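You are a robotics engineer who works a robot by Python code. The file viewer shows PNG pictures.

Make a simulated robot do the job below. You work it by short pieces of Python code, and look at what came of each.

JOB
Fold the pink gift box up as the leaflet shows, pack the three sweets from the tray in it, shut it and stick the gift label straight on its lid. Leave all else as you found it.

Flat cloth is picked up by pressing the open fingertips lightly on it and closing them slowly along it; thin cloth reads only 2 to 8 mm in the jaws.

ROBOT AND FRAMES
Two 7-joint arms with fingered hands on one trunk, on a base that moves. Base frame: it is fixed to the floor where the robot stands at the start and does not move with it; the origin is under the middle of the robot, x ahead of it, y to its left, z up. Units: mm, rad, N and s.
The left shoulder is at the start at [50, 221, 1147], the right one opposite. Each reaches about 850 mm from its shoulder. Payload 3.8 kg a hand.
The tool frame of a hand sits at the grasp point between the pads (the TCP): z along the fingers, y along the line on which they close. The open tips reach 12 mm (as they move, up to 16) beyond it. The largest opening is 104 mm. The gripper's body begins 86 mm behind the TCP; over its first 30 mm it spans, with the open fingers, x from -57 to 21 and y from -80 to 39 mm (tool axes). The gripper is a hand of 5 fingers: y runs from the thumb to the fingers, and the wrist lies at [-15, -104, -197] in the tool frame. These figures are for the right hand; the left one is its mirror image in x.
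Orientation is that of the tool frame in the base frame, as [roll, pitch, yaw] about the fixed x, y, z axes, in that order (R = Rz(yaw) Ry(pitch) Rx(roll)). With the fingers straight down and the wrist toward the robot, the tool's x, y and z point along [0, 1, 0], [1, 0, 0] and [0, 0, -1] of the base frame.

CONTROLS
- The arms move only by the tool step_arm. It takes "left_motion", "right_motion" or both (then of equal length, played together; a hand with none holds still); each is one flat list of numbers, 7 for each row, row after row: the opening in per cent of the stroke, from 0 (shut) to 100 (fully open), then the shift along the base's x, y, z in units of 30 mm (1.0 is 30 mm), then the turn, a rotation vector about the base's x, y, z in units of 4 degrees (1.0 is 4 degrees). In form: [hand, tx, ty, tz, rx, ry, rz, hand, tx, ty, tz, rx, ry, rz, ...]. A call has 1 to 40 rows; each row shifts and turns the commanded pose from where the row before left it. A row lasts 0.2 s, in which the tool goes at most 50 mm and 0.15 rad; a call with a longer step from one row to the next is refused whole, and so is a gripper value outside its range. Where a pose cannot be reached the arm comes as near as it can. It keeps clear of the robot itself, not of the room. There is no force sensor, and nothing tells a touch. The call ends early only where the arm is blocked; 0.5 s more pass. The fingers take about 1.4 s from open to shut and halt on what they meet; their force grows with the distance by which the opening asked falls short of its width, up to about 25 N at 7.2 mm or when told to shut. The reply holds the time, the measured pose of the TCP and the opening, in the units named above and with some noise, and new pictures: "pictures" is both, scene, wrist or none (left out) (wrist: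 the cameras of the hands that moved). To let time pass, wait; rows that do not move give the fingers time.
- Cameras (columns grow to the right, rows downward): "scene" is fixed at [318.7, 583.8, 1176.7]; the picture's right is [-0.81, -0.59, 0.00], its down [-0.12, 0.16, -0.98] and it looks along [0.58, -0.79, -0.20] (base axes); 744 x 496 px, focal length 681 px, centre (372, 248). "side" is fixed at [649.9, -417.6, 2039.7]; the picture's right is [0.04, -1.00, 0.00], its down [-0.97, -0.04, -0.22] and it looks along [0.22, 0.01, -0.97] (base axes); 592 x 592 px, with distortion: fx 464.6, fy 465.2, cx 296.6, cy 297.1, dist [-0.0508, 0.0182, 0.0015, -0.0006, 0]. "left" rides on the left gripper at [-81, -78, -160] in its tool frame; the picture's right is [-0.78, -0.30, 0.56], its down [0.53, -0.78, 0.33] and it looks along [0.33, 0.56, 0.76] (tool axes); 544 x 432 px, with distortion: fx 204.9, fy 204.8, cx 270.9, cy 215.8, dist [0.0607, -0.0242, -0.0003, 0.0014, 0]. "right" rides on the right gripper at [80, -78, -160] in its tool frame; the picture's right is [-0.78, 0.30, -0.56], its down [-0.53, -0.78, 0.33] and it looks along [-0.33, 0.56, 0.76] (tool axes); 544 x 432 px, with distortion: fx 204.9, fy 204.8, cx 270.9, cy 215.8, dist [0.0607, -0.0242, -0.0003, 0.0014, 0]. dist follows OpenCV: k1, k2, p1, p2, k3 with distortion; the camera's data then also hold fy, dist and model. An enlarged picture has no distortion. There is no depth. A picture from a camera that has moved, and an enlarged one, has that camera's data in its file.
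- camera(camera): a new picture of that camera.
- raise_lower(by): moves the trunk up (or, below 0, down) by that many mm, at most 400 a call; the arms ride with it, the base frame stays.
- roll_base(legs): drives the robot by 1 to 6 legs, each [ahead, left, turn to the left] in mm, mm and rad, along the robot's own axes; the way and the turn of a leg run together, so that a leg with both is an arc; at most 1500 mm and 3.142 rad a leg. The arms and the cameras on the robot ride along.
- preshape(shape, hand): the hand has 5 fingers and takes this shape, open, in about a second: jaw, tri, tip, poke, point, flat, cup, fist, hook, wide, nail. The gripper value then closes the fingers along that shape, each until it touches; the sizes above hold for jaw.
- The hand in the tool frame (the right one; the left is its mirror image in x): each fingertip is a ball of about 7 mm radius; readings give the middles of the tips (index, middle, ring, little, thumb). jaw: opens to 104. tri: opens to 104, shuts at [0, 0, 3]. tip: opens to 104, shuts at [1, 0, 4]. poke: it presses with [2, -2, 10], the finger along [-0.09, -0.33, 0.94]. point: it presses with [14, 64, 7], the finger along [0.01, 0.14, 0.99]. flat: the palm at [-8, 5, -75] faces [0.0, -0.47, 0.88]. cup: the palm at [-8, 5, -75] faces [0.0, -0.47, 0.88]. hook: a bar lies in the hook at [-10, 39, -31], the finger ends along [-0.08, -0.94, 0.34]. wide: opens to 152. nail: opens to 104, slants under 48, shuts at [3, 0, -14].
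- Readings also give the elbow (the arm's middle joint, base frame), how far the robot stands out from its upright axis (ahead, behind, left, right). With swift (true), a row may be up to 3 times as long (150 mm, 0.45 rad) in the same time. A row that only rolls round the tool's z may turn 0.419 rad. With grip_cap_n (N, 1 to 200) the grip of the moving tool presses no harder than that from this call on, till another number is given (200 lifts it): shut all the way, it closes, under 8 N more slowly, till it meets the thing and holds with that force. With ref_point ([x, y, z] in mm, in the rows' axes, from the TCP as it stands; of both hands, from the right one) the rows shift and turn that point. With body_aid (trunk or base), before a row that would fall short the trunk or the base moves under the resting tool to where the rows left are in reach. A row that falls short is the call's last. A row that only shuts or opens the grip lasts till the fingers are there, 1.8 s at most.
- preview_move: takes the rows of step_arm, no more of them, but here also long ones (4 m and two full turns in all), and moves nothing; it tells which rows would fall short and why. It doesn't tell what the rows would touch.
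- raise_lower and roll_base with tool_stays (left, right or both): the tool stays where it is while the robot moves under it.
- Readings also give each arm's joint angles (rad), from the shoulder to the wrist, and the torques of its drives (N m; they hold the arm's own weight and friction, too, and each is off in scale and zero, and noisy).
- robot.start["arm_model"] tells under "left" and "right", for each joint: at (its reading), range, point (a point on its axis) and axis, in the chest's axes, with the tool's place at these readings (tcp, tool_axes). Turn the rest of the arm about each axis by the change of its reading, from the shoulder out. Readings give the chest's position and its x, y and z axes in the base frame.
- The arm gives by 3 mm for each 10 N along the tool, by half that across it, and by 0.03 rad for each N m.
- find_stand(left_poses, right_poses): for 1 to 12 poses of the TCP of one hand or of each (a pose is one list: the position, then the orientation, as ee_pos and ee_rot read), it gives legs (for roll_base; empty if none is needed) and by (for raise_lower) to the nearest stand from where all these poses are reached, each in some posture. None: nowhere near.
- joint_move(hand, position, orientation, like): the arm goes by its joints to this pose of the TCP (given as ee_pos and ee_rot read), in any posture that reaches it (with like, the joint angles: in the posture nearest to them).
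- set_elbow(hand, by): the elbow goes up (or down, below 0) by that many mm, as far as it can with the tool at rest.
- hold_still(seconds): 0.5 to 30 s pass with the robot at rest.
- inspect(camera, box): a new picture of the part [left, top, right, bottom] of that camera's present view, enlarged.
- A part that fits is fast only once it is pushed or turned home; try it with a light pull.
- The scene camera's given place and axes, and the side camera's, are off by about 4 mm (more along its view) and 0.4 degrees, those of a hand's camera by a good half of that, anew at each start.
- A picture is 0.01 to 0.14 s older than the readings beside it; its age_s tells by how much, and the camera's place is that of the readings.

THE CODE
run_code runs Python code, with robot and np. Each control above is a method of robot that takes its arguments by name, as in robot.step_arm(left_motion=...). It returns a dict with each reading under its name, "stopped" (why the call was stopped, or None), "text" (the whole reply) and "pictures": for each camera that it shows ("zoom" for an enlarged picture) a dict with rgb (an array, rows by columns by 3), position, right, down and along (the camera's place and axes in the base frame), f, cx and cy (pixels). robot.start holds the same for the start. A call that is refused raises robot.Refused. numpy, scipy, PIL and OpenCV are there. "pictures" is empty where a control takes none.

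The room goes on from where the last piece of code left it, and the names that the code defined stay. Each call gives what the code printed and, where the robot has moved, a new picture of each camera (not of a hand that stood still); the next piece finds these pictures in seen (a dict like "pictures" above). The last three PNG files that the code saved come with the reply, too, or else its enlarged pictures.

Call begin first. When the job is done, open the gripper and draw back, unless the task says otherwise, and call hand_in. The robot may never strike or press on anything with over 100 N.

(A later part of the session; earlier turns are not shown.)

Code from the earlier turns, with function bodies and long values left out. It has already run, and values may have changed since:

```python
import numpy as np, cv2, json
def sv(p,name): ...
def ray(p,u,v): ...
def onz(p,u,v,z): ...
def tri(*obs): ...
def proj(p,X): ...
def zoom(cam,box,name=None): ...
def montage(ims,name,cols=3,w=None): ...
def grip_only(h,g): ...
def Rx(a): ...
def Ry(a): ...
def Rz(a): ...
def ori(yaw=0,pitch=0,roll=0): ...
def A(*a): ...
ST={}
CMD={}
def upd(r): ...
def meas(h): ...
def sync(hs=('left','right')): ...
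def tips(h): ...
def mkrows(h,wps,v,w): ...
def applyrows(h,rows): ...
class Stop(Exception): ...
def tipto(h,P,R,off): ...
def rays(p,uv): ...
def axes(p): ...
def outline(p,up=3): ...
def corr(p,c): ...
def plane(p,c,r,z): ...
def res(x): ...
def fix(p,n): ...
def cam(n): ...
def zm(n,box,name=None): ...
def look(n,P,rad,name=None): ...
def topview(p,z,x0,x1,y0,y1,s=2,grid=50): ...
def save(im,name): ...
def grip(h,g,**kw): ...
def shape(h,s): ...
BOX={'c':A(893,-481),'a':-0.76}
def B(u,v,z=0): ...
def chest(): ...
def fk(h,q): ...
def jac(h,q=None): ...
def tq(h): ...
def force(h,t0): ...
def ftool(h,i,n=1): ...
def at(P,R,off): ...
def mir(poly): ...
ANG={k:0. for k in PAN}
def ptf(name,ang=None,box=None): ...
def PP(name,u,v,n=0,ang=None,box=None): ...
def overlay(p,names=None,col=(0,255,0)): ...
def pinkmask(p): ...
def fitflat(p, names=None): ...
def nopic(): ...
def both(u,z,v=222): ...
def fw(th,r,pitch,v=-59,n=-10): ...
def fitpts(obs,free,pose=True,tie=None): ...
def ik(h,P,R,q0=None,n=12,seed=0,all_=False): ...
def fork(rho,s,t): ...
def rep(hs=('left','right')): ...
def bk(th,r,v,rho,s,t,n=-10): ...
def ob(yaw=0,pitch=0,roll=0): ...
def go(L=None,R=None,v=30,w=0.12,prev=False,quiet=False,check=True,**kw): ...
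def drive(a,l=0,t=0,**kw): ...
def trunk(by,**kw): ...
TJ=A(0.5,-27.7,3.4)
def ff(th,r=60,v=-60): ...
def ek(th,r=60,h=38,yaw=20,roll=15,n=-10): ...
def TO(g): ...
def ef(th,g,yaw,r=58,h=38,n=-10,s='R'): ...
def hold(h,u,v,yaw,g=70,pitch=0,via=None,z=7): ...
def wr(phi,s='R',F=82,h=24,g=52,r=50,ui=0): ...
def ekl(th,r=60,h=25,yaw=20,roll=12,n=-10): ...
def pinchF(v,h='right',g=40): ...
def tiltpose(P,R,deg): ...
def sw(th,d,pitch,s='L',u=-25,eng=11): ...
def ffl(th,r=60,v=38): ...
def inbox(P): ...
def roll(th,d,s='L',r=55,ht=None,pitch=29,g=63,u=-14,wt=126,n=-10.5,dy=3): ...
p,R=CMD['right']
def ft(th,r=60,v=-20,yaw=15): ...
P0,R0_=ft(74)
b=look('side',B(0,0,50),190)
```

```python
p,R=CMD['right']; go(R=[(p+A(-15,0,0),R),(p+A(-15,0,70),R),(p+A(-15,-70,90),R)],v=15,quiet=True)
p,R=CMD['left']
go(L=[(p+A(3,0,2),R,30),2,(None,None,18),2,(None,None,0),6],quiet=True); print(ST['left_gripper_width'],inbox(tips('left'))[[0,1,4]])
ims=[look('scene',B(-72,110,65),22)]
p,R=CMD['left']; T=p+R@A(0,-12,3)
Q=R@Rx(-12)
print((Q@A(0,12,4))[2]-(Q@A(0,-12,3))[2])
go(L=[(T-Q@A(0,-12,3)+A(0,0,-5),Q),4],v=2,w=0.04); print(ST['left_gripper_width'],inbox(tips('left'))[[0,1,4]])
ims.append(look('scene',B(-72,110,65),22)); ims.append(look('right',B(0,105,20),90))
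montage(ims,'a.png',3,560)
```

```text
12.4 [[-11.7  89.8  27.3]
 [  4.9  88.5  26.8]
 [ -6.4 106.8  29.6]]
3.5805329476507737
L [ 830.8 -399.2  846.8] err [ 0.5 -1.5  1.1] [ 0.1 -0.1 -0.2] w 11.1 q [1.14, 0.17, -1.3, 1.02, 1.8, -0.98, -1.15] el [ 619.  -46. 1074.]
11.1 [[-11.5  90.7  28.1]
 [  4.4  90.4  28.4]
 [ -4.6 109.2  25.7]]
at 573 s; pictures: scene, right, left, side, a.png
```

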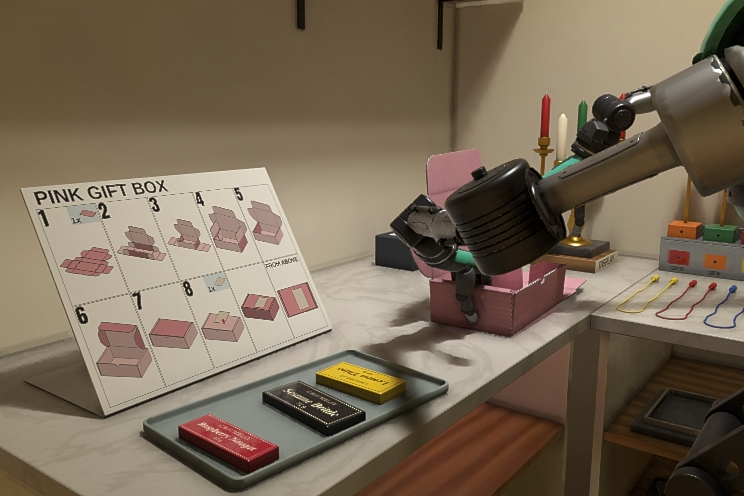

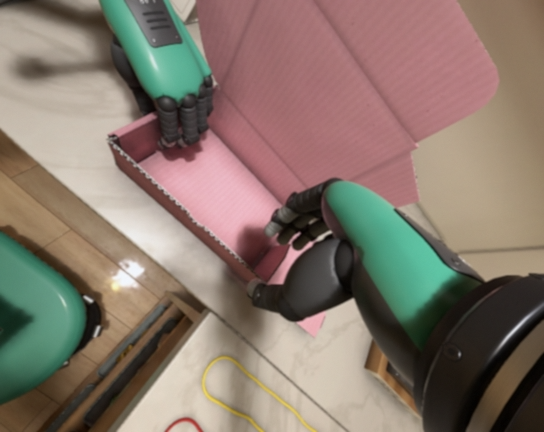

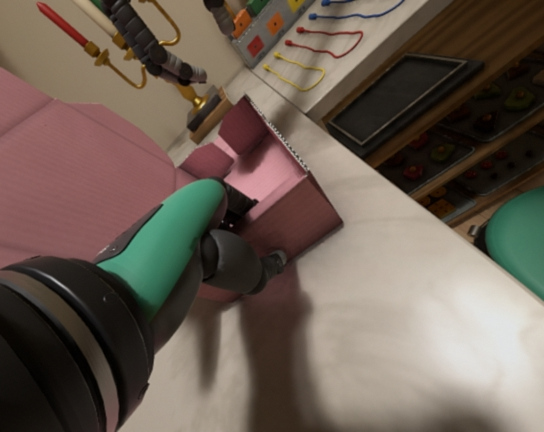

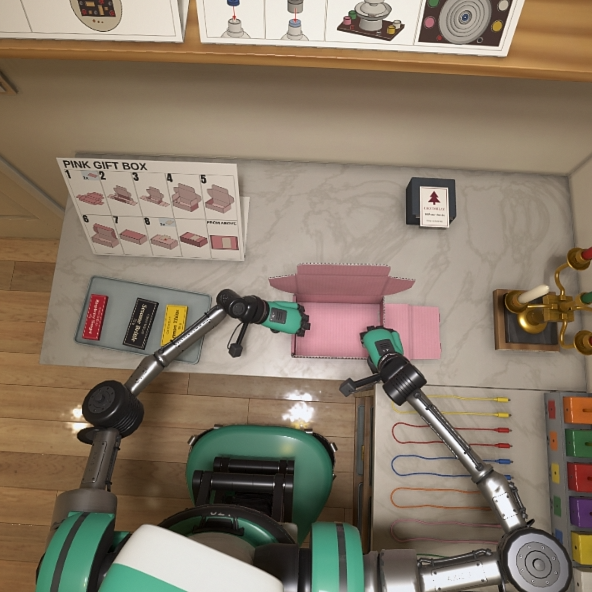

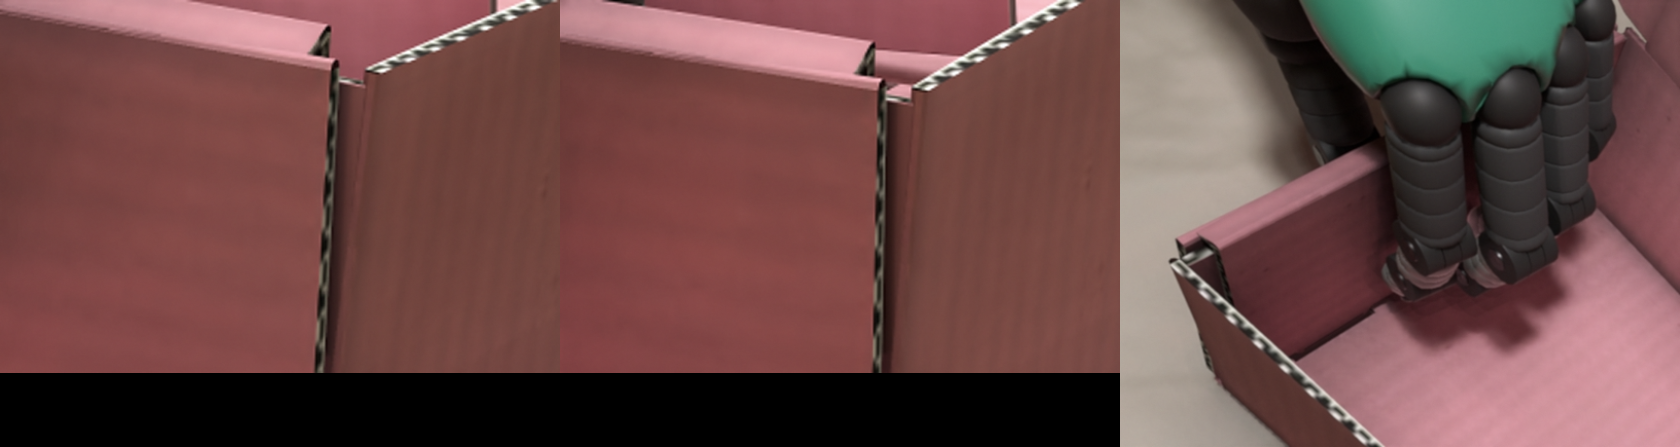

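```python
ims=[]
for a,dz in ((0,-2),(10,-4)):
    Q=R@Rx(a)
    go(L=[(T-Q@A(0,-12,3)+A(0,0,dz),Q),4],v=2,w=0.04); print(ST['left_gripper_width'],inbox(tips('left'))[[0,1,4]])
    ims.append(look('scene',B(-72,105,65),22)); ims.append(look('right',B(-30,100,20),60))
montage(ims,'a.png',2,560)
```

```text
L [ 830.1 -400.3  847.7] err [-0.1 -1.8  1.5] [-0.2  0.1 -0.1] w 10.8 q [1.24, 0.1, -1.4, 0.99, 1.67, -1.04, -0.96] el [ 629.  -68. 1096.]
10.8 [[-12.2  90.3  25.8]
 [  3.2  90.   28.4]
 [ -5.3 108.8  27.6]]
L [ 830.3 -402.3  845.9] err [ 0.1 -3.5  3.8] [-0.4  0.1 -0.3] w 10.7 q [1.32, -0.0, -1.51, 0.91, 1.62, -1.1, -0.87] el [ 638.  -96. 1117.]
10.7 [[-11.2  90.2  22.9]
 [  4.   89.7  25.7]
 [ -4.9 110.1  27.8]]
at 577 s; pictures: scene, left, side, a.png
```

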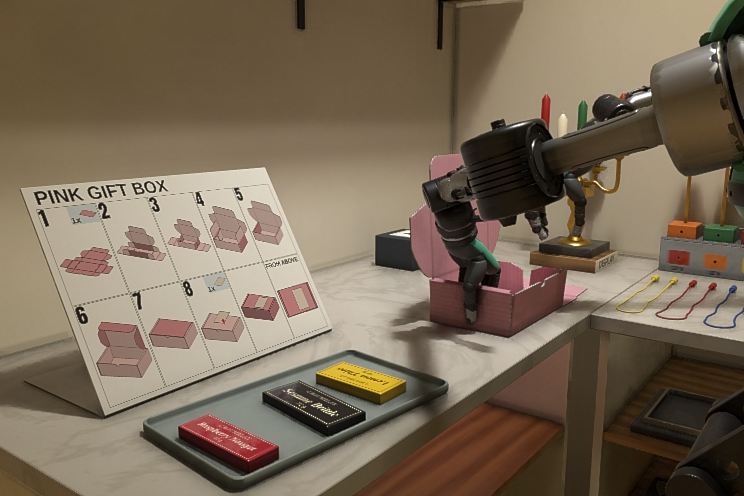

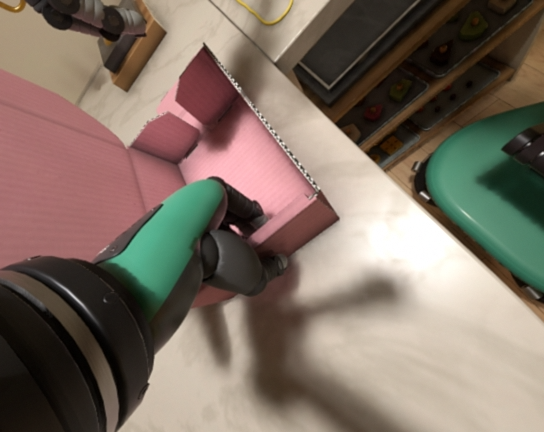

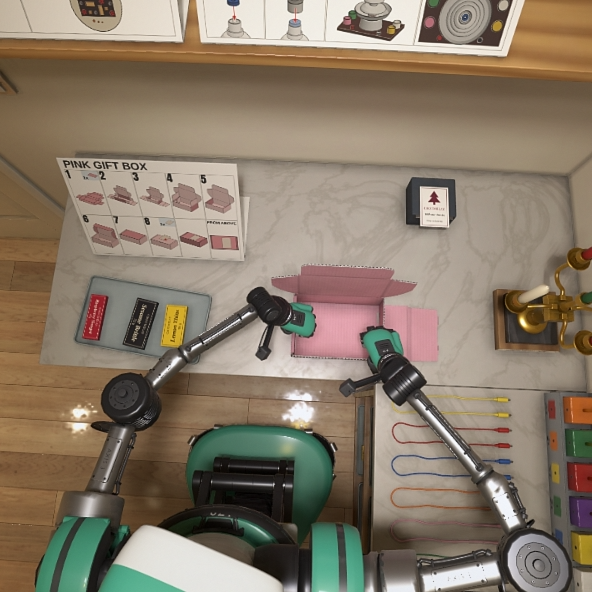

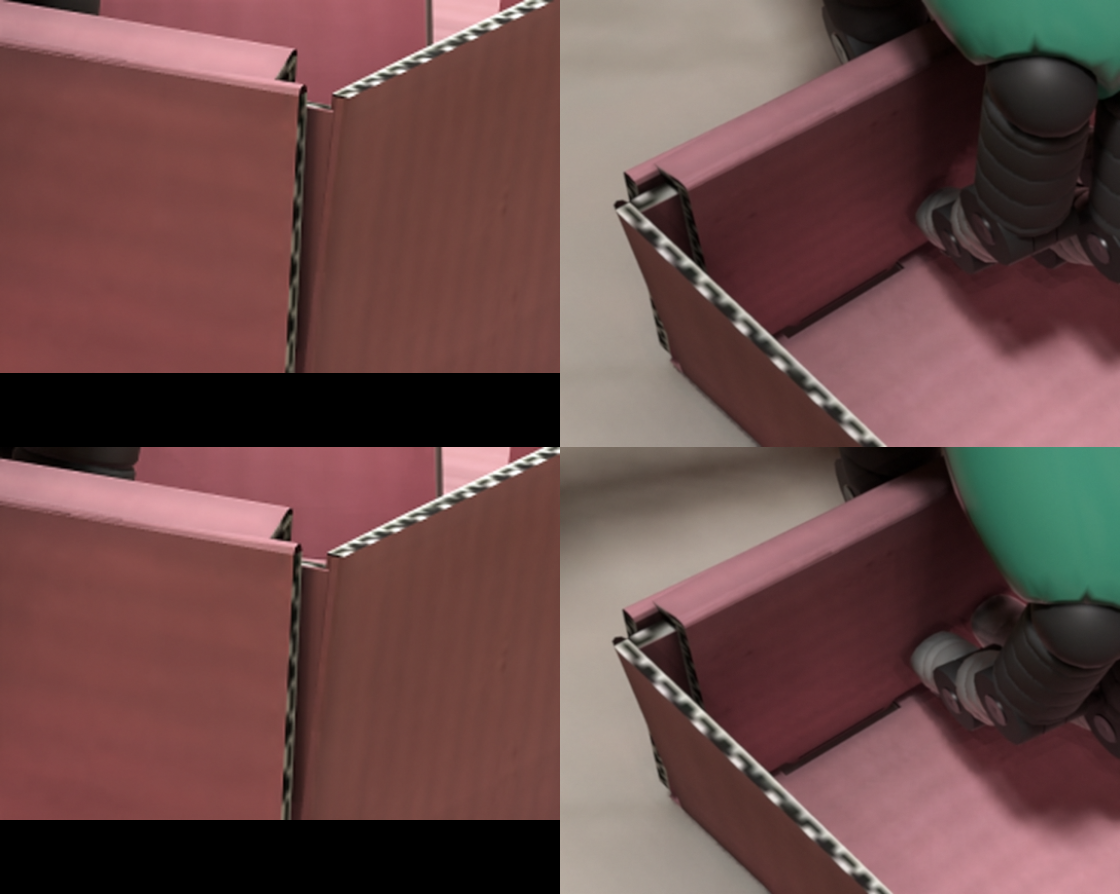

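```python
b=look('side',B(0,0,50),190)
montage([b,look('side',B(-60,100,40),25),look('right',B(-35,98,5),25),look('left',B(-60,100,40),40)],'a.png',2)
```

```text
at 577 s; pictures: a.png
```

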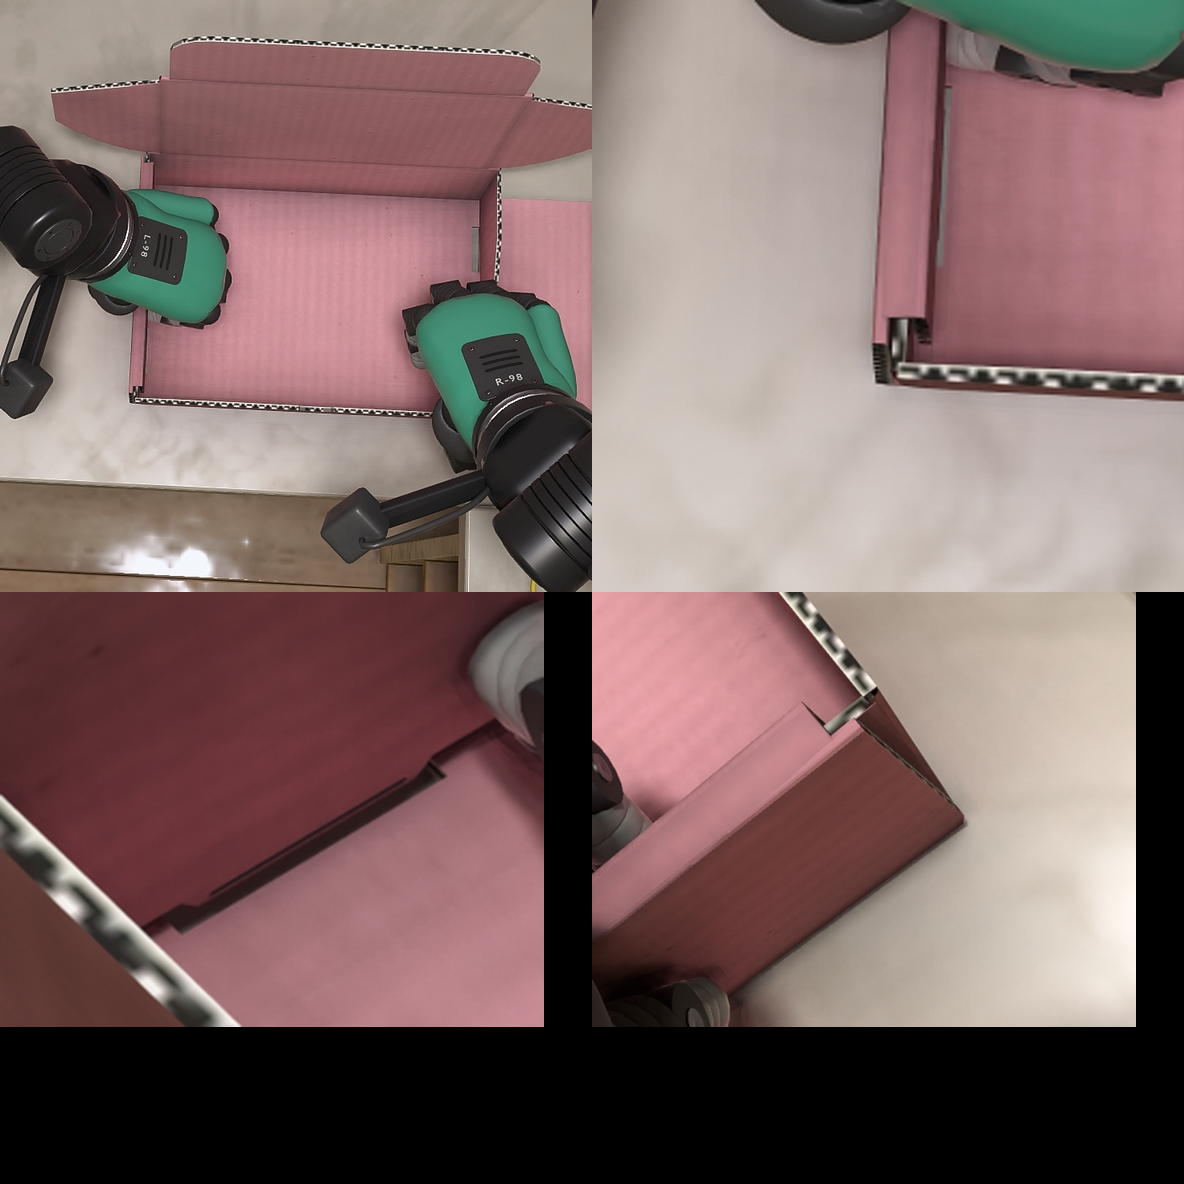

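```python
BOX['c']=A(838,-516)
fitpts([(b,'base',(39.5,-109.5),(476,249)),(b,'F',(-147,113),(135,399)),(b,'F',(-147,10),(300,409)),(b,'K',(147.5,-113),(498,169)),(b,'lid',(292.5,104.5),(161,76)),(b,'lid',(292.5,-104.5),(532,95)),(b,'K',(147.5,113),(147,151))],['K','F','lid'])
Q=R@Rx(0)
go(L=[(T-Q@A(0,-12,3)+A(0,0,-1),Q),1],v=2,w=0.04,quiet=True)
print(inbox(tips('left')))
shape('right','poke'); print(ST['right_fingertips'][0])
PK=A(2,0,3); Rk=ob(0,42)
go(R=[(at(B(-100,20,150),ob(5,25),PK),ob(5,25)),(at(B(-63,110,110),Rk,PK),Rk)],v=20)
go(R=[(at(B(-62,110,92),Rk,PK),Rk),2],v=5); print(inbox(tips('right')[0]))
montage([look('scene',B(-62,110,80),40),look('side',B(-50,100,80),70),cam('left')],'a.png',3,560)
```

```text
box [ 840.  -514.7] -0.7 {'K': 86.8, 'F': 85.5, 'lid': -0.5} res [0.6 0.8 0.6 1.6 0.3 0.4 0.3]
[[-17.2 107.   27.2]
 [ -2.6 106.8  30.2]
 [ 15.4 105.4  32.3]
 [ 30.6 102.8  43.4]
 [-10.5 124.5  29.5]]
[2.1, 5.0, 4.0]
PREVIEW 11 rows, chunk 0 right hand would fall short: row 4, 5 (row 4: joint 4 at its end (1 is at the shoulder); short by 7.0 mm and 0.052 rad; another posture of the arm reaches the last pose; with body_aid the robot looks for a place from which the rows are in reach)
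Traceback (most recent call last):
  File "code80", line 9, in <module>
    go(R=[(at(B(-100,20,150),ob(5,25),PK),ob(5,25)),(at(B(-63,110,110),Rk,PK),Rk)],v=20)
    ~~^^^^^^^^^^^^^^^^^^^^^^^^^^^^^^^^^^^^^^^^^^^^^^^^^^^^^^^^^^^^^^^^^^^^^^^^^^^^^^^^^^
  File "code46", line 13, in go
    if 'every row is in reach' not in t: print('PREVIEW',n,'rows, chunk',i,t); raise Stop('preview')
                                                                               ^^^^^^^^^^^^^^^^^^^^^
Stop: preview
at 580 s; pictures: scene, right, left, side
```

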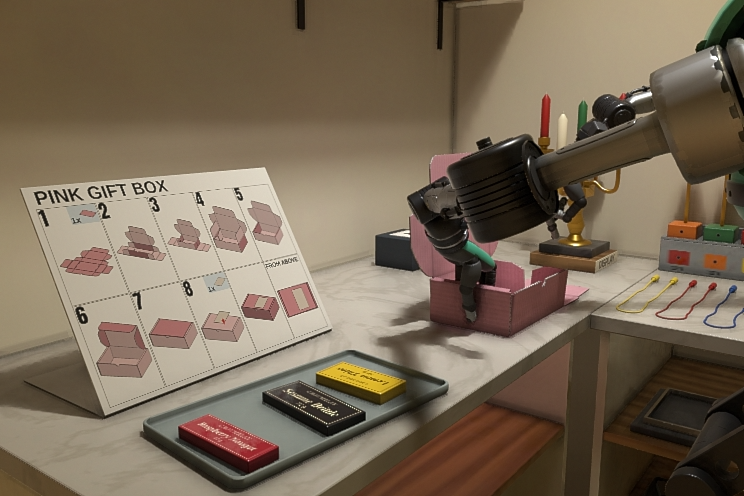

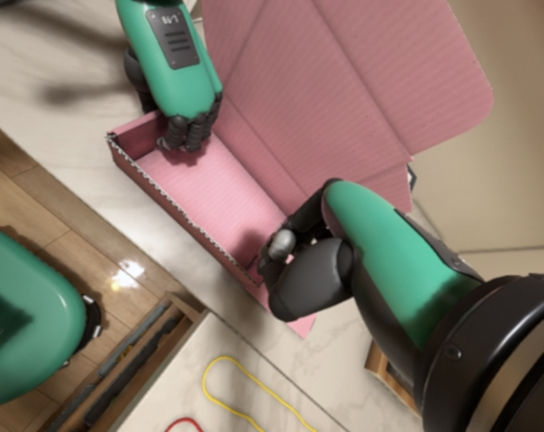

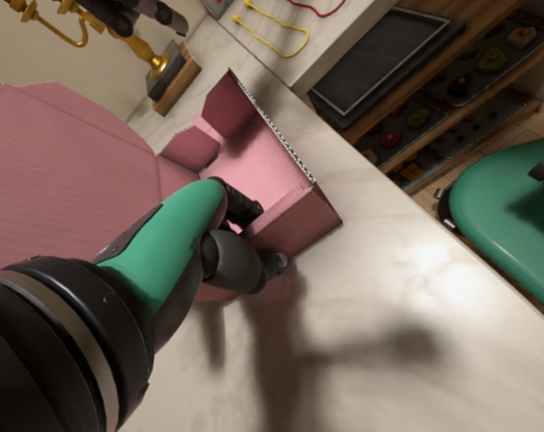

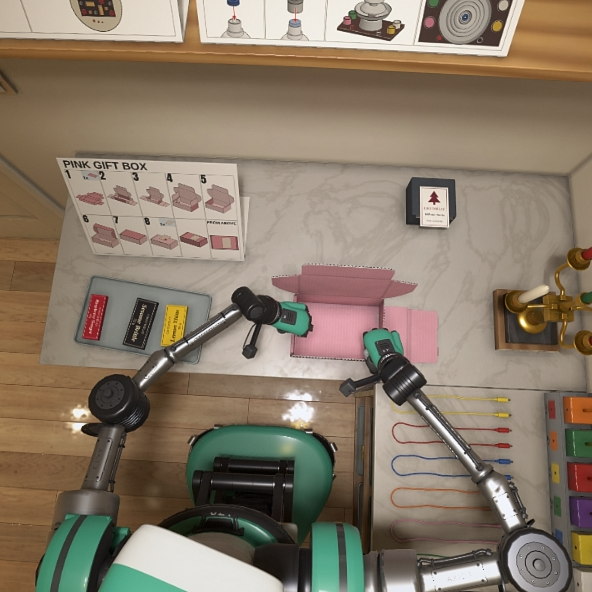

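```python
PK=A(2,3,4); Rk=ob(0,38)
go(R=[(at(B(-72,0,128),ob(5,8),PK),ob(5,8)),(at(B(-68,70,118),ob(0,28),PK),ob(0,28)),(at(B(-64,111,105),Rk,PK),Rk)],v=20)
go(R=[(at(B(-63,111,92),Rk,PK),Rk),2],v=5); print(inbox(tips('right')[0]),ST['right_fingertips'][0])
montage([look('scene',B(-62,110,80),40),look('right',B(-60,110,75),45),look('left',B(-60,110,75),45)],'a.png',3,560)
```

```text
PREVIEW 11 rows, chunk 0 right hand would fall short: row 11 (row 11: joint 1, 2 at its end (1 is at the shoulder); short by 15.0 mm and 0.052 rad; another posture of the arm reaches the last pose; with body_aid the robot looks for a place from which the rows are in reach)
Traceback (most recent call last):
  File "code81", line 3, in <module>
    go(R=[(at(B(-72,0,128),ob(5,8),PK),ob(5,8)),(at(B(-68,70,118),ob(0,28),PK),ob(0,28)),(at(B(-64,111,105),Rk,PK),Rk)],v=20)
    ~~^^^^^^^^^^^^^^^^^^^^^^^^^^^^^^^^^^^^^^^^^^^^^^^^^^^^^^^^^^^^^^^^^^^^^^^^^^^^^^^^^^^^^^^^^^^^^^^^^^^^^^^^^^^^^^^^^^^^^^^
  File "code46", line 13, in go
    if 'every row is in reach' not in t: print('PREVIEW',n,'rows, chunk',i,t); raise Stop('preview')
                                                                               ^^^^^^^^^^^^^^^^^^^^^
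Stop: preview
at 580 s; pictures: scene, side
```

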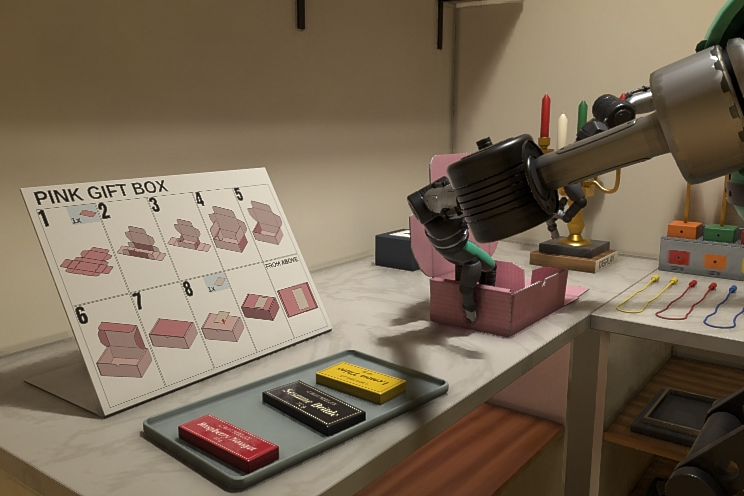

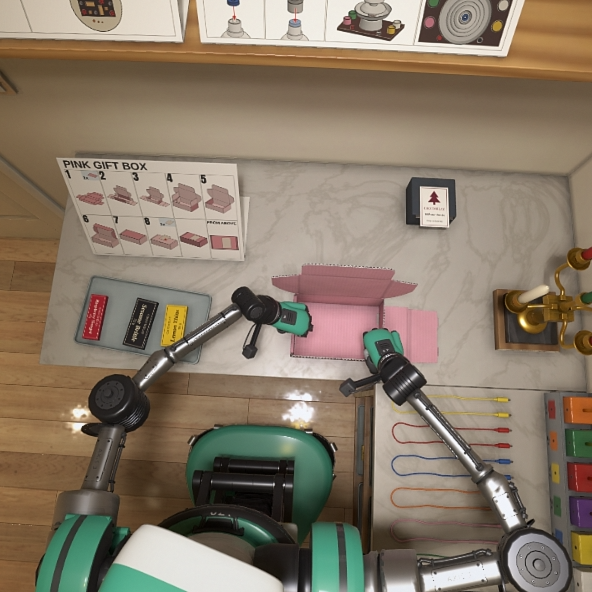

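```python
print(ST['right_elbow'],ST['right_joint angles'])
r=upd(robot.set_elbow(hand='right',by=-230)); print(r['stopped'],ST['right_elbow'],ST['right_joint angles']); sync(['right'])
go(R=[(at(B(-72,0,128),ob(5,8),PK),ob(5,8)),(at(B(-68,70,118),ob(0,28),PK),ob(0,28)),(at(B(-64,111,105),Rk,PK),Rk)],v=20)
go(R=[(at(B(-63,111,92),Rk,PK),Rk),2],v=5); print(inbox(tips('right')[0]),ST['right_fingertips'][0])
montage([look('scene',B(-62,110,80),40),look('right',B(-60,110,75),45),look('left',B(-60,110,75),45)],'a.png',3,560)
```

```text
[428.0, -784.7, 1274.2] [-0.443, 1.852, 0.33, 2.147, 1.372, -0.819, 0.588]
None [418.8, -793.4, 1224.7] [-0.843, 1.702, 0.827, 2.155, 1.316, -0.986, 0.536]
PREVIEW 11 rows, chunk 0 right hand would fall short: row 11 (row 11: joint 1, 2 at its end (1 is at the shoulder); short by 7.0 mm and 0.035 rad; another posture of the arm reaches the last pose; with body_aid the robot looks for a place from which the rows are in reach)
Traceback (most recent call last):
  File "code82", line 4, in <module>
    go(R=[(at(B(-72,0,128),ob(5,8),PK),ob(5,8)),(at(B(-68,70,118),ob(0,28),PK),ob(0,28)),(at(B(-64,111,105),Rk,PK),Rk)],v=20)
    ~~^^^^^^^^^^^^^^^^^^^^^^^^^^^^^^^^^^^^^^^^^^^^^^^^^^^^^^^^^^^^^^^^^^^^^^^^^^^^^^^^^^^^^^^^^^^^^^^^^^^^^^^^^^^^^^^^^^^^^^^
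  File "code46", line 13, in go
    if 'every row is in reach' not in t: print('PREVIEW',n,'rows, chunk',i,t); raise Stop('preview')
                                                                               ^^^^^^^^^^^^^^^^^^^^^
Stop: preview
at 582 s; pictures: scene, side
```

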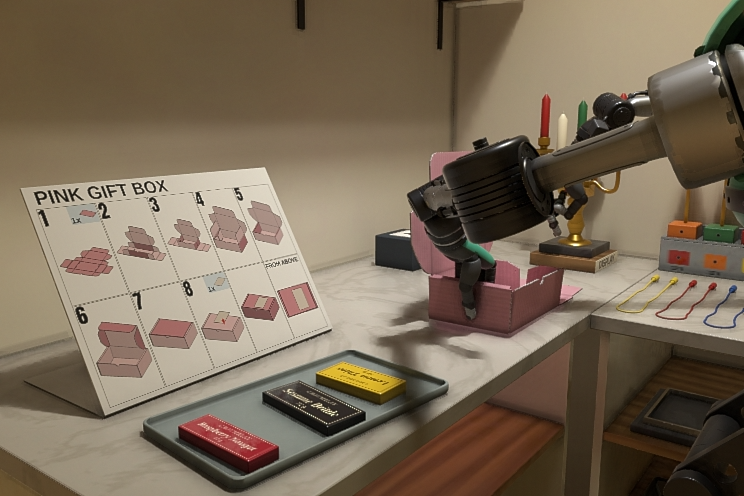

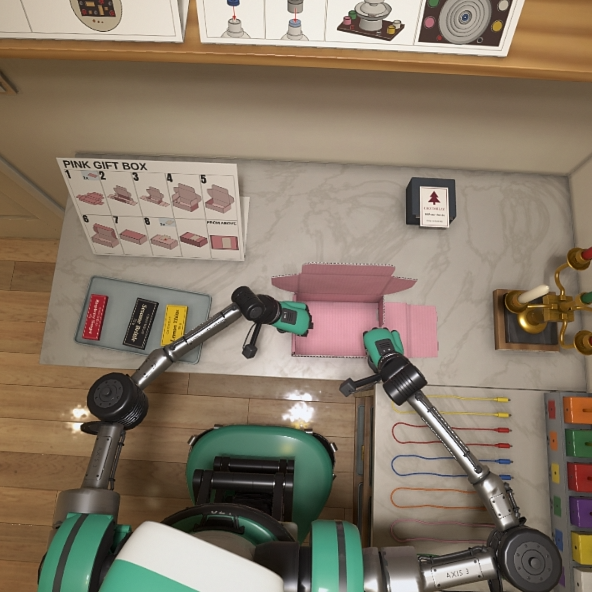

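```python
rep(); print(ST['chest position'])
Rw=ori(15,5); Pw=A(730,-700,1060)
go(R=[(Pw,Rw)])
e,d,q=ik('right',Pw,Rw,[0,0.95,0.2,2.1,1.2,-1.3,0]); print(e,q.round(2).tolist(),fk('right',q)[2][3])
q0=np.array(ST['right_joint angles'])
print([fk('right',q0+(q-q0)*t)[0].round().tolist() for t in (.25,.5,.75)])
```

```text
L [ 830.8 -399.8  850.1] err [ 0.6 -1.3  2.9] [-0.1 -0.3 -0.2] w 8.6 q [1.27, 0.11, -1.43, 1.03, 1.69, -1.03, -0.94] el [ 635.  -60. 1097.]
R [ 763.2 -581.   971.3] err [0. 0. 0.] [0. 0. 0.] w 0.0 q [-0.84, 1.7, 0.83, 2.15, 1.32, -0.99, 0.54] el [ 419. -793. 1225.]
[321.0, -286.9, 1205.9]
R [ 728.  -701.7 1058.6] err [-2.  -1.7 -1.4] [ 0.1  0.6 -0. ] w 0.0 q [-0.71, 1.2, 1.09, 2.13, 1.5, -1.2, -0.03] el [ 309. -790. 1138.]
0.0 [-0.04, 0.91, 0.68, 2.13, 1.25, -1.56, -0.1] [ 360.7 -750.3 1040.4]
[[721.0, -712.0, 1059.0], [720.0, -716.0, 1057.0], [723.0, -711.0, 1057.0]]
at 583 s; pictures: scene, right, side
```

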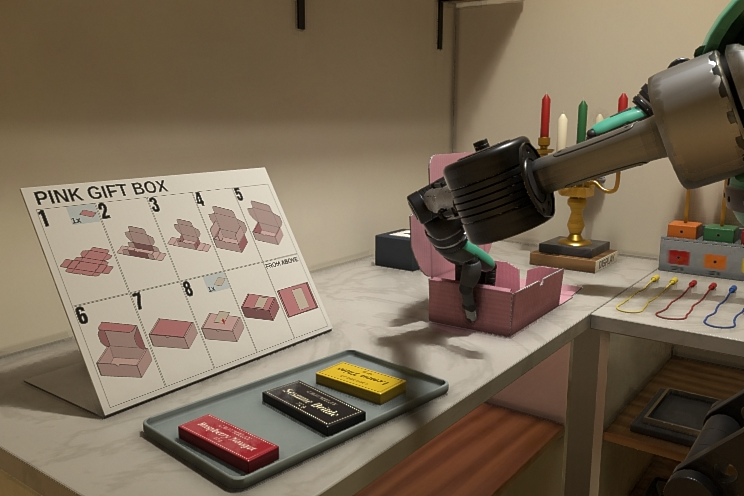

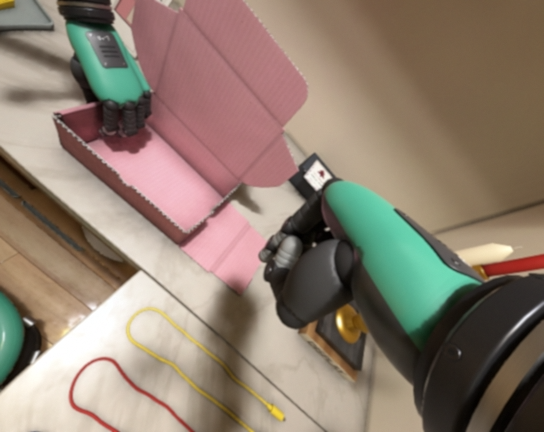

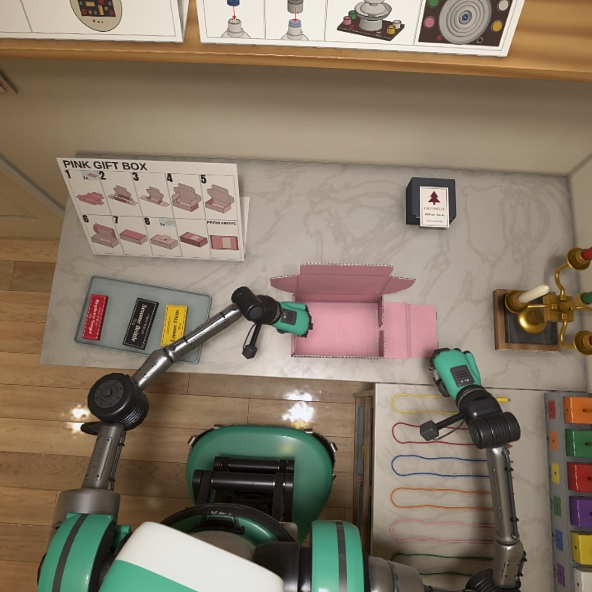

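```python
r=upd(robot.set_elbow(hand='right',by=-100)); print(r['stopped'],ST['right_elbow'],ST['right_joint angles']); sync(['right'])
b=look('side',B(0,0,50),190)
go(R=[(at(B(-72,-60,140),ob(5,5),PK),ob(5,5)),(at(B(-72,0,128),ob(5,8),PK),ob(5,8)),(at(B(-68,70,118),ob(0,28),PK),ob(0,28)),(at(B(-64,111,105),Rk,PK),Rk)],v=20)
go(R=[(at(B(-63,111,94),Rk,PK),Rk),2],v=5); print(inbox(tips('right')[0]),ST['right_fingertips'][0])
montage([overlay(b,['F','K','base']),look('scene',B(-62,110,80),40),look('right',B(-60,110,75),45),look('left',B(-60,110,75),45)],'a.png',2,560)
```

```text
None [364.4, -747.5, 1034.7] [-0.014, 0.885, 0.667, 2.131, 1.225, -1.599, -0.115]
R [ 773.1 -403.7  924.8] err [ 0.6  1.2 -0. ] [-0.2 -0.2  0. ] w 0.0 q [-0.18, 0.4, -0.5, 2.34, -0.67, -0.89, 0.87] el [ 313. -609.  933.]
R [ 773.1 -404.1  912.3] err [-0.4  0.8 -1.5] [-0.2 -0.2  0.1] w 0.0 q [-0.19, 0.4, -0.5, 2.31, -0.7, -0.86, 0.89] el [ 306. -609.  939.]
[-64.9 111.5  92.4] [1.7, 1.8, 3.2]
at 591 s; pictures: scene, right, side, a.png
```

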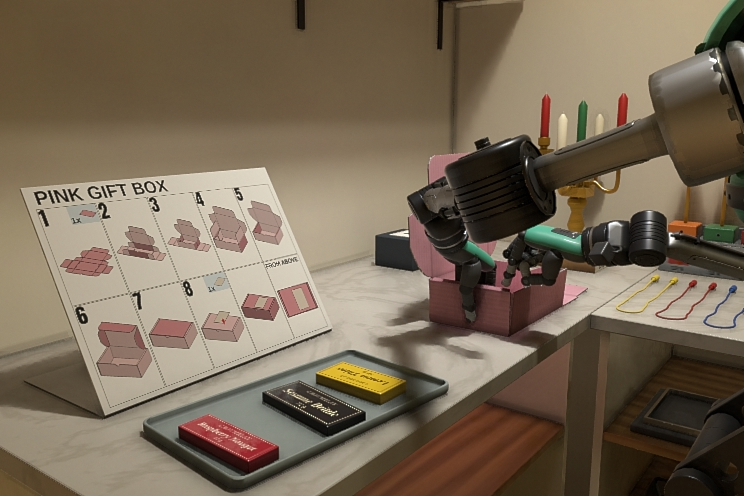

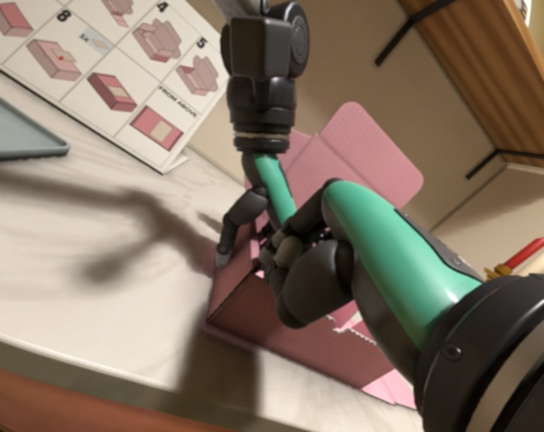

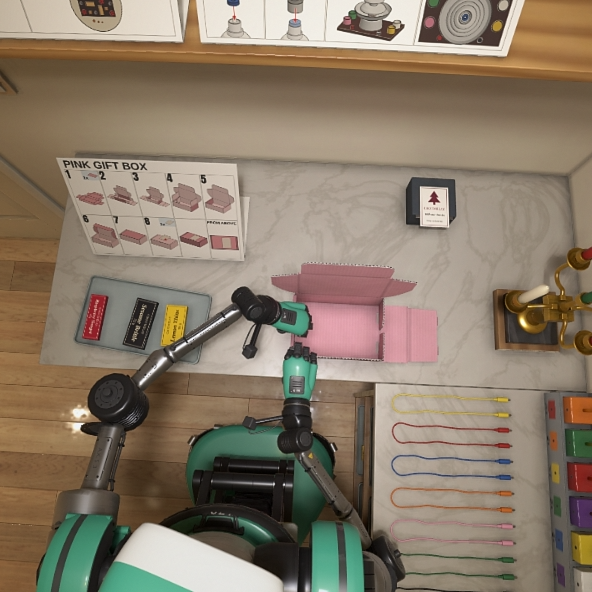

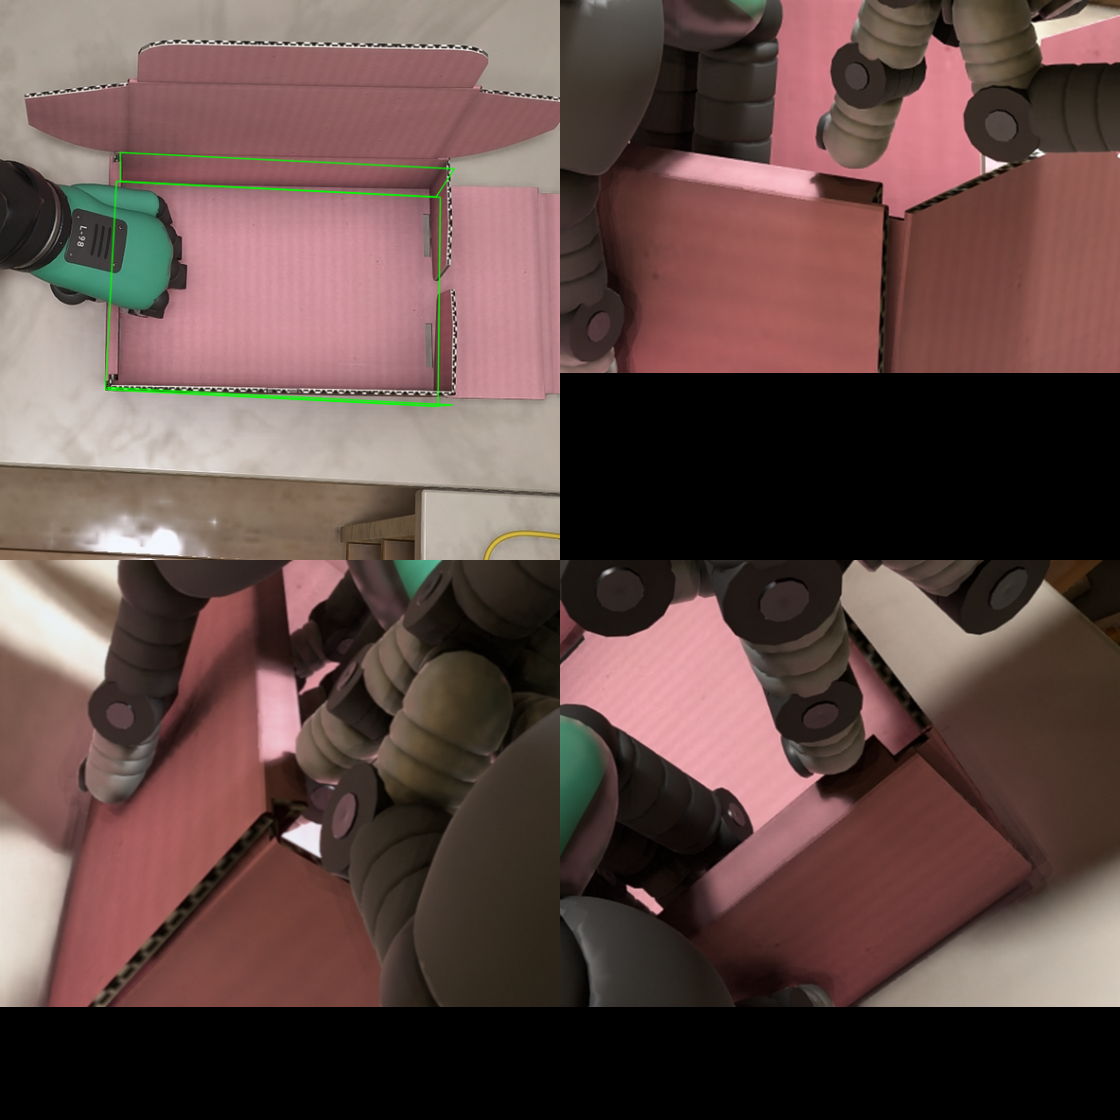

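```python
go(L=[3],grip_cap_n=10)
t0=tq('right'); ims=[]
for z in (85,81,77,73):
    go(R=[(at(B(-62,112,z),Rk,PK),Rk),3],v=3,quiet=True); print(z,inbox(tips('right')[0]),force('right',t0),ST['left_gripper_width'])
    ims.append(look('scene',B(-66,110,72),20))
montage(ims,'a.png',2,500)
```

```text
L [ 830.3 -399.7  848.8] err [ 0.1 -1.2  1.6] [ 0.  -0.2 -0.1] w 8.8 q [1.26, 0.11, -1.43, 1.01, 1.69, -1.03, -0.95] el [ 636.  -64. 1100.]
85 [-63.9 111.5  84.4] [-0.4  0.5  3.7] 10.3
81 [-63.  114.3  84.6] [-0.7 -0.3  9.2] 8.2
77 [-61.9 114.2  83.1] [-2.5  0.1 14.6] 8.1
73 [-63.  113.3  82.7] [-1.1  0.3 18.1] 8.1
at 597 s; pictures: scene, right, side, a.png
```

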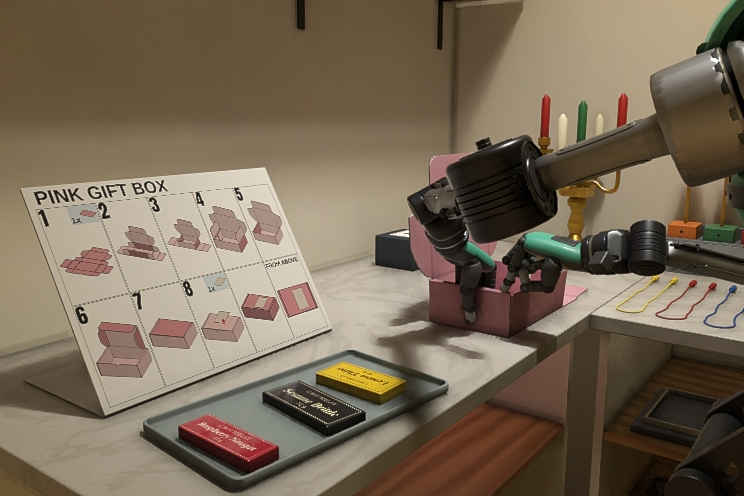

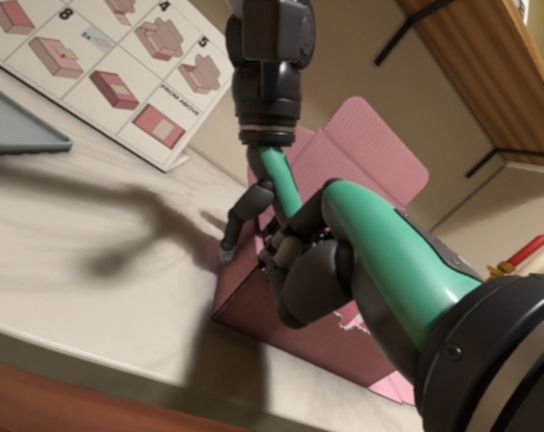

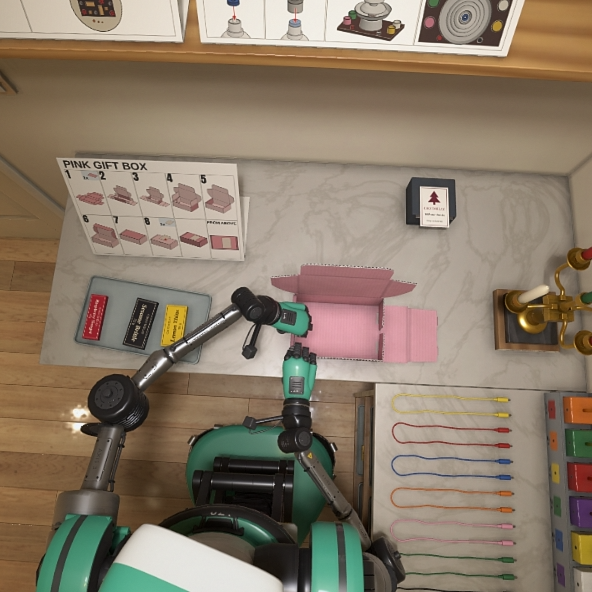

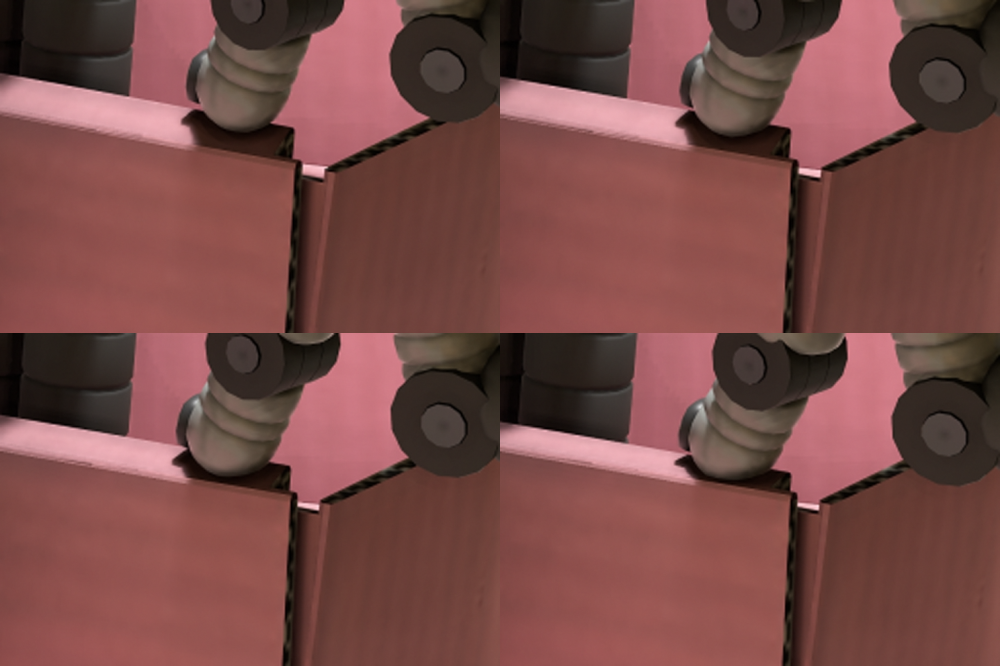

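```python
ims=[]
go(R=[(at(B(-62,111,69),Rk,PK),Rk),5],v=3,quiet=True); print(inbox(tips('right')[0]),force('right',t0),ST['left_gripper_width'])
ims.append(look('scene',B(-66,110,72),20))
grip('left',30); go(L=[3],quiet=True)
ims.append(look('scene',B(-66,110,72),20))
go(R=[(at(B(-62,111,100),Rk,PK),Rk),3],v=4,quiet=True)
ims.append(look('scene',B(-66,110,72),20))
ims.append(look('side',B(-30,100,50),70))
montage(ims,'a.png',2,500)
```

```text
[-62.3 115.   84.1] [-5.3  1.  23.5] 8.0
at 603 s; pictures: scene, right, left, side, a.png
```

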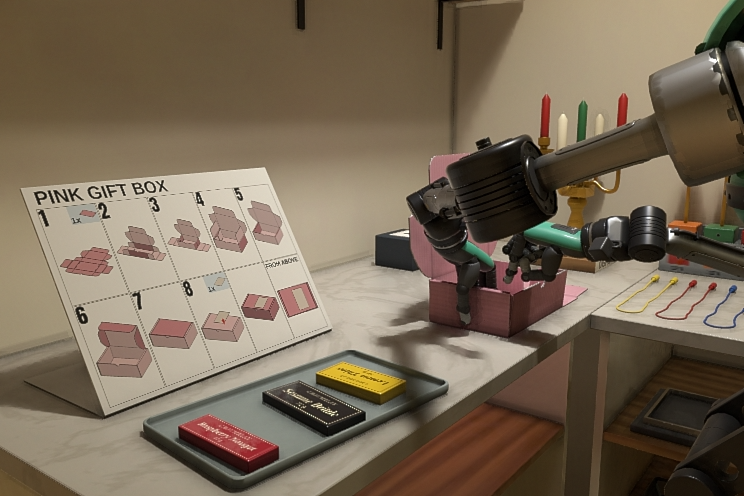

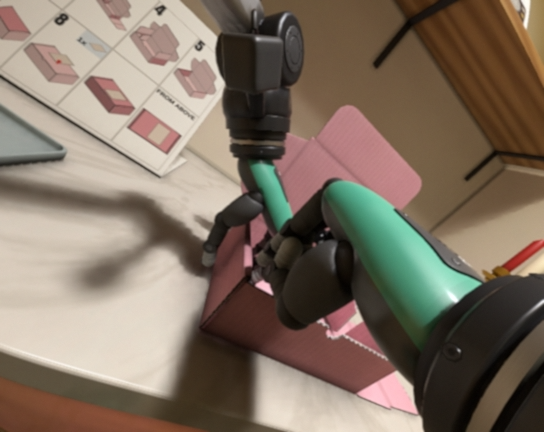

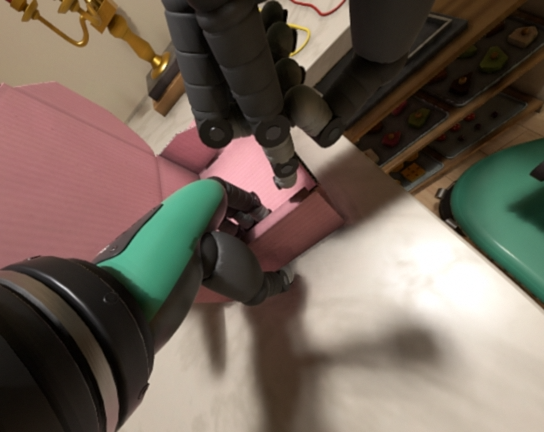

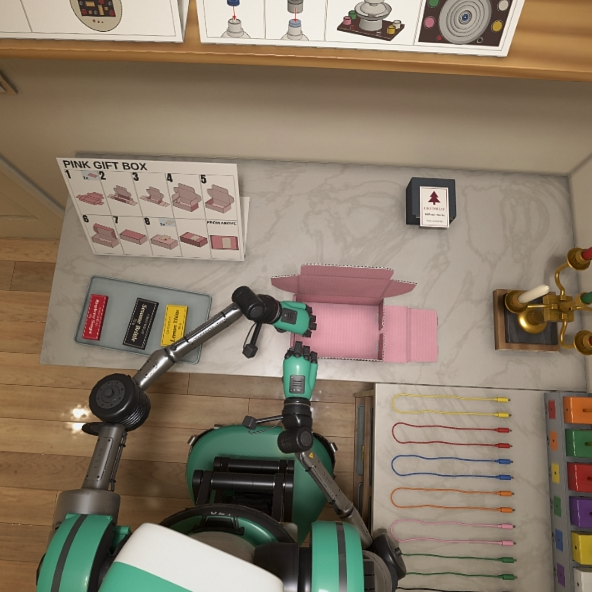

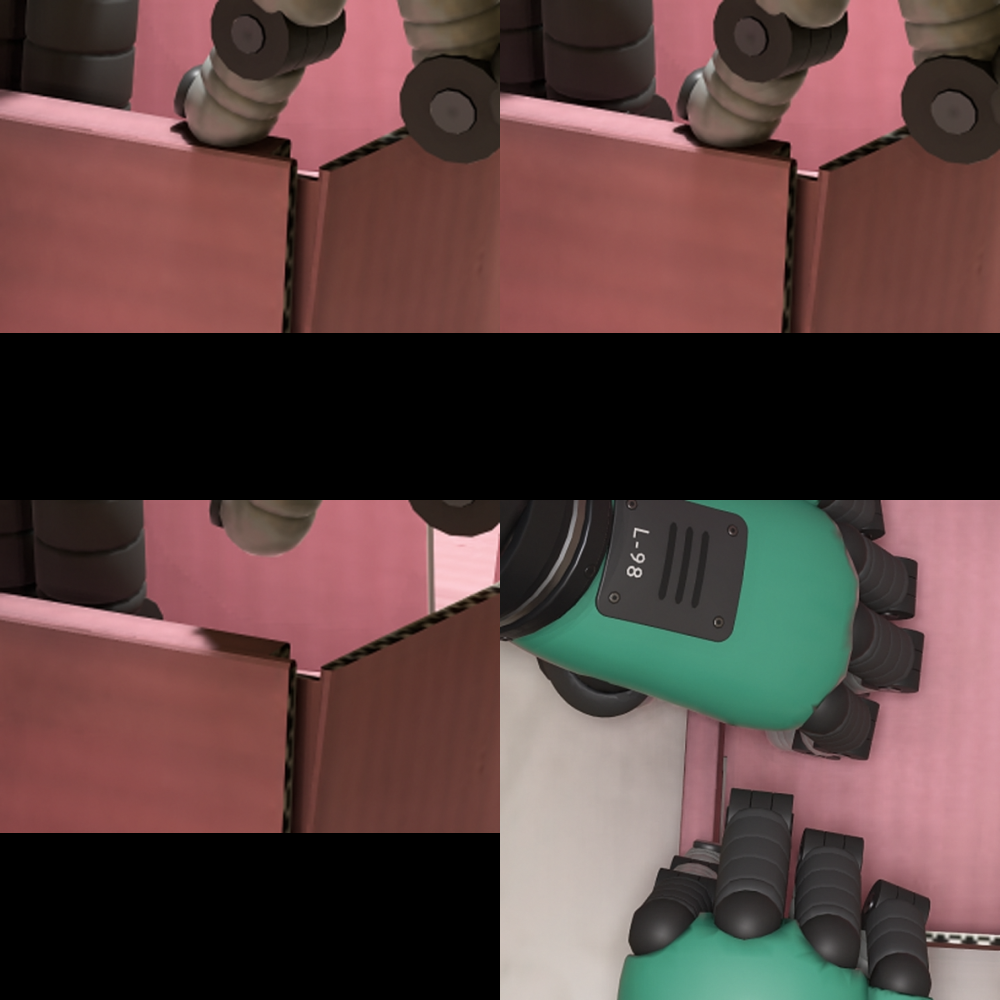

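```python
go(R=[(at(B(-68,70,125),ob(0,25),PK),ob(0,25)),(at(B(-66,0,130),ob(5,8),PK),ob(5,8)),(B(-60,-130,150),ob(30,5))],v=20,quiet=True)
shape('right','nail'); grip('right',56); THR=ftool('right',4); print(THR)
grip('left',0,grip_cap_n=12); go(L=[3],quiet=True)
p,R=CMD['left']
go(L=[(p+A(-8,120,1.5),R),1],v=10)
BOX['c']=BOX['c']+A(-8,120); ANG.update(oL=90,rL=90,iL=90)
b=look('side',B(0,-60,30),240)
save(overlay(b,['base','F','K','oR','iR']),'a.png')
```

```text
[  0.9 -35.3  -5.1]
L [ 823.  -280.9  849. ] err [ 0.8 -2.4  0.3] [ 0.   0.1 -0.1] w 3.5 q [1.22, 0.47, -1.39, 1.32, 1.72, -1.07, -1.01] el [ 611.   44. 1098.]
at 615 s; pictures: scene, right, left, side, a.png
```

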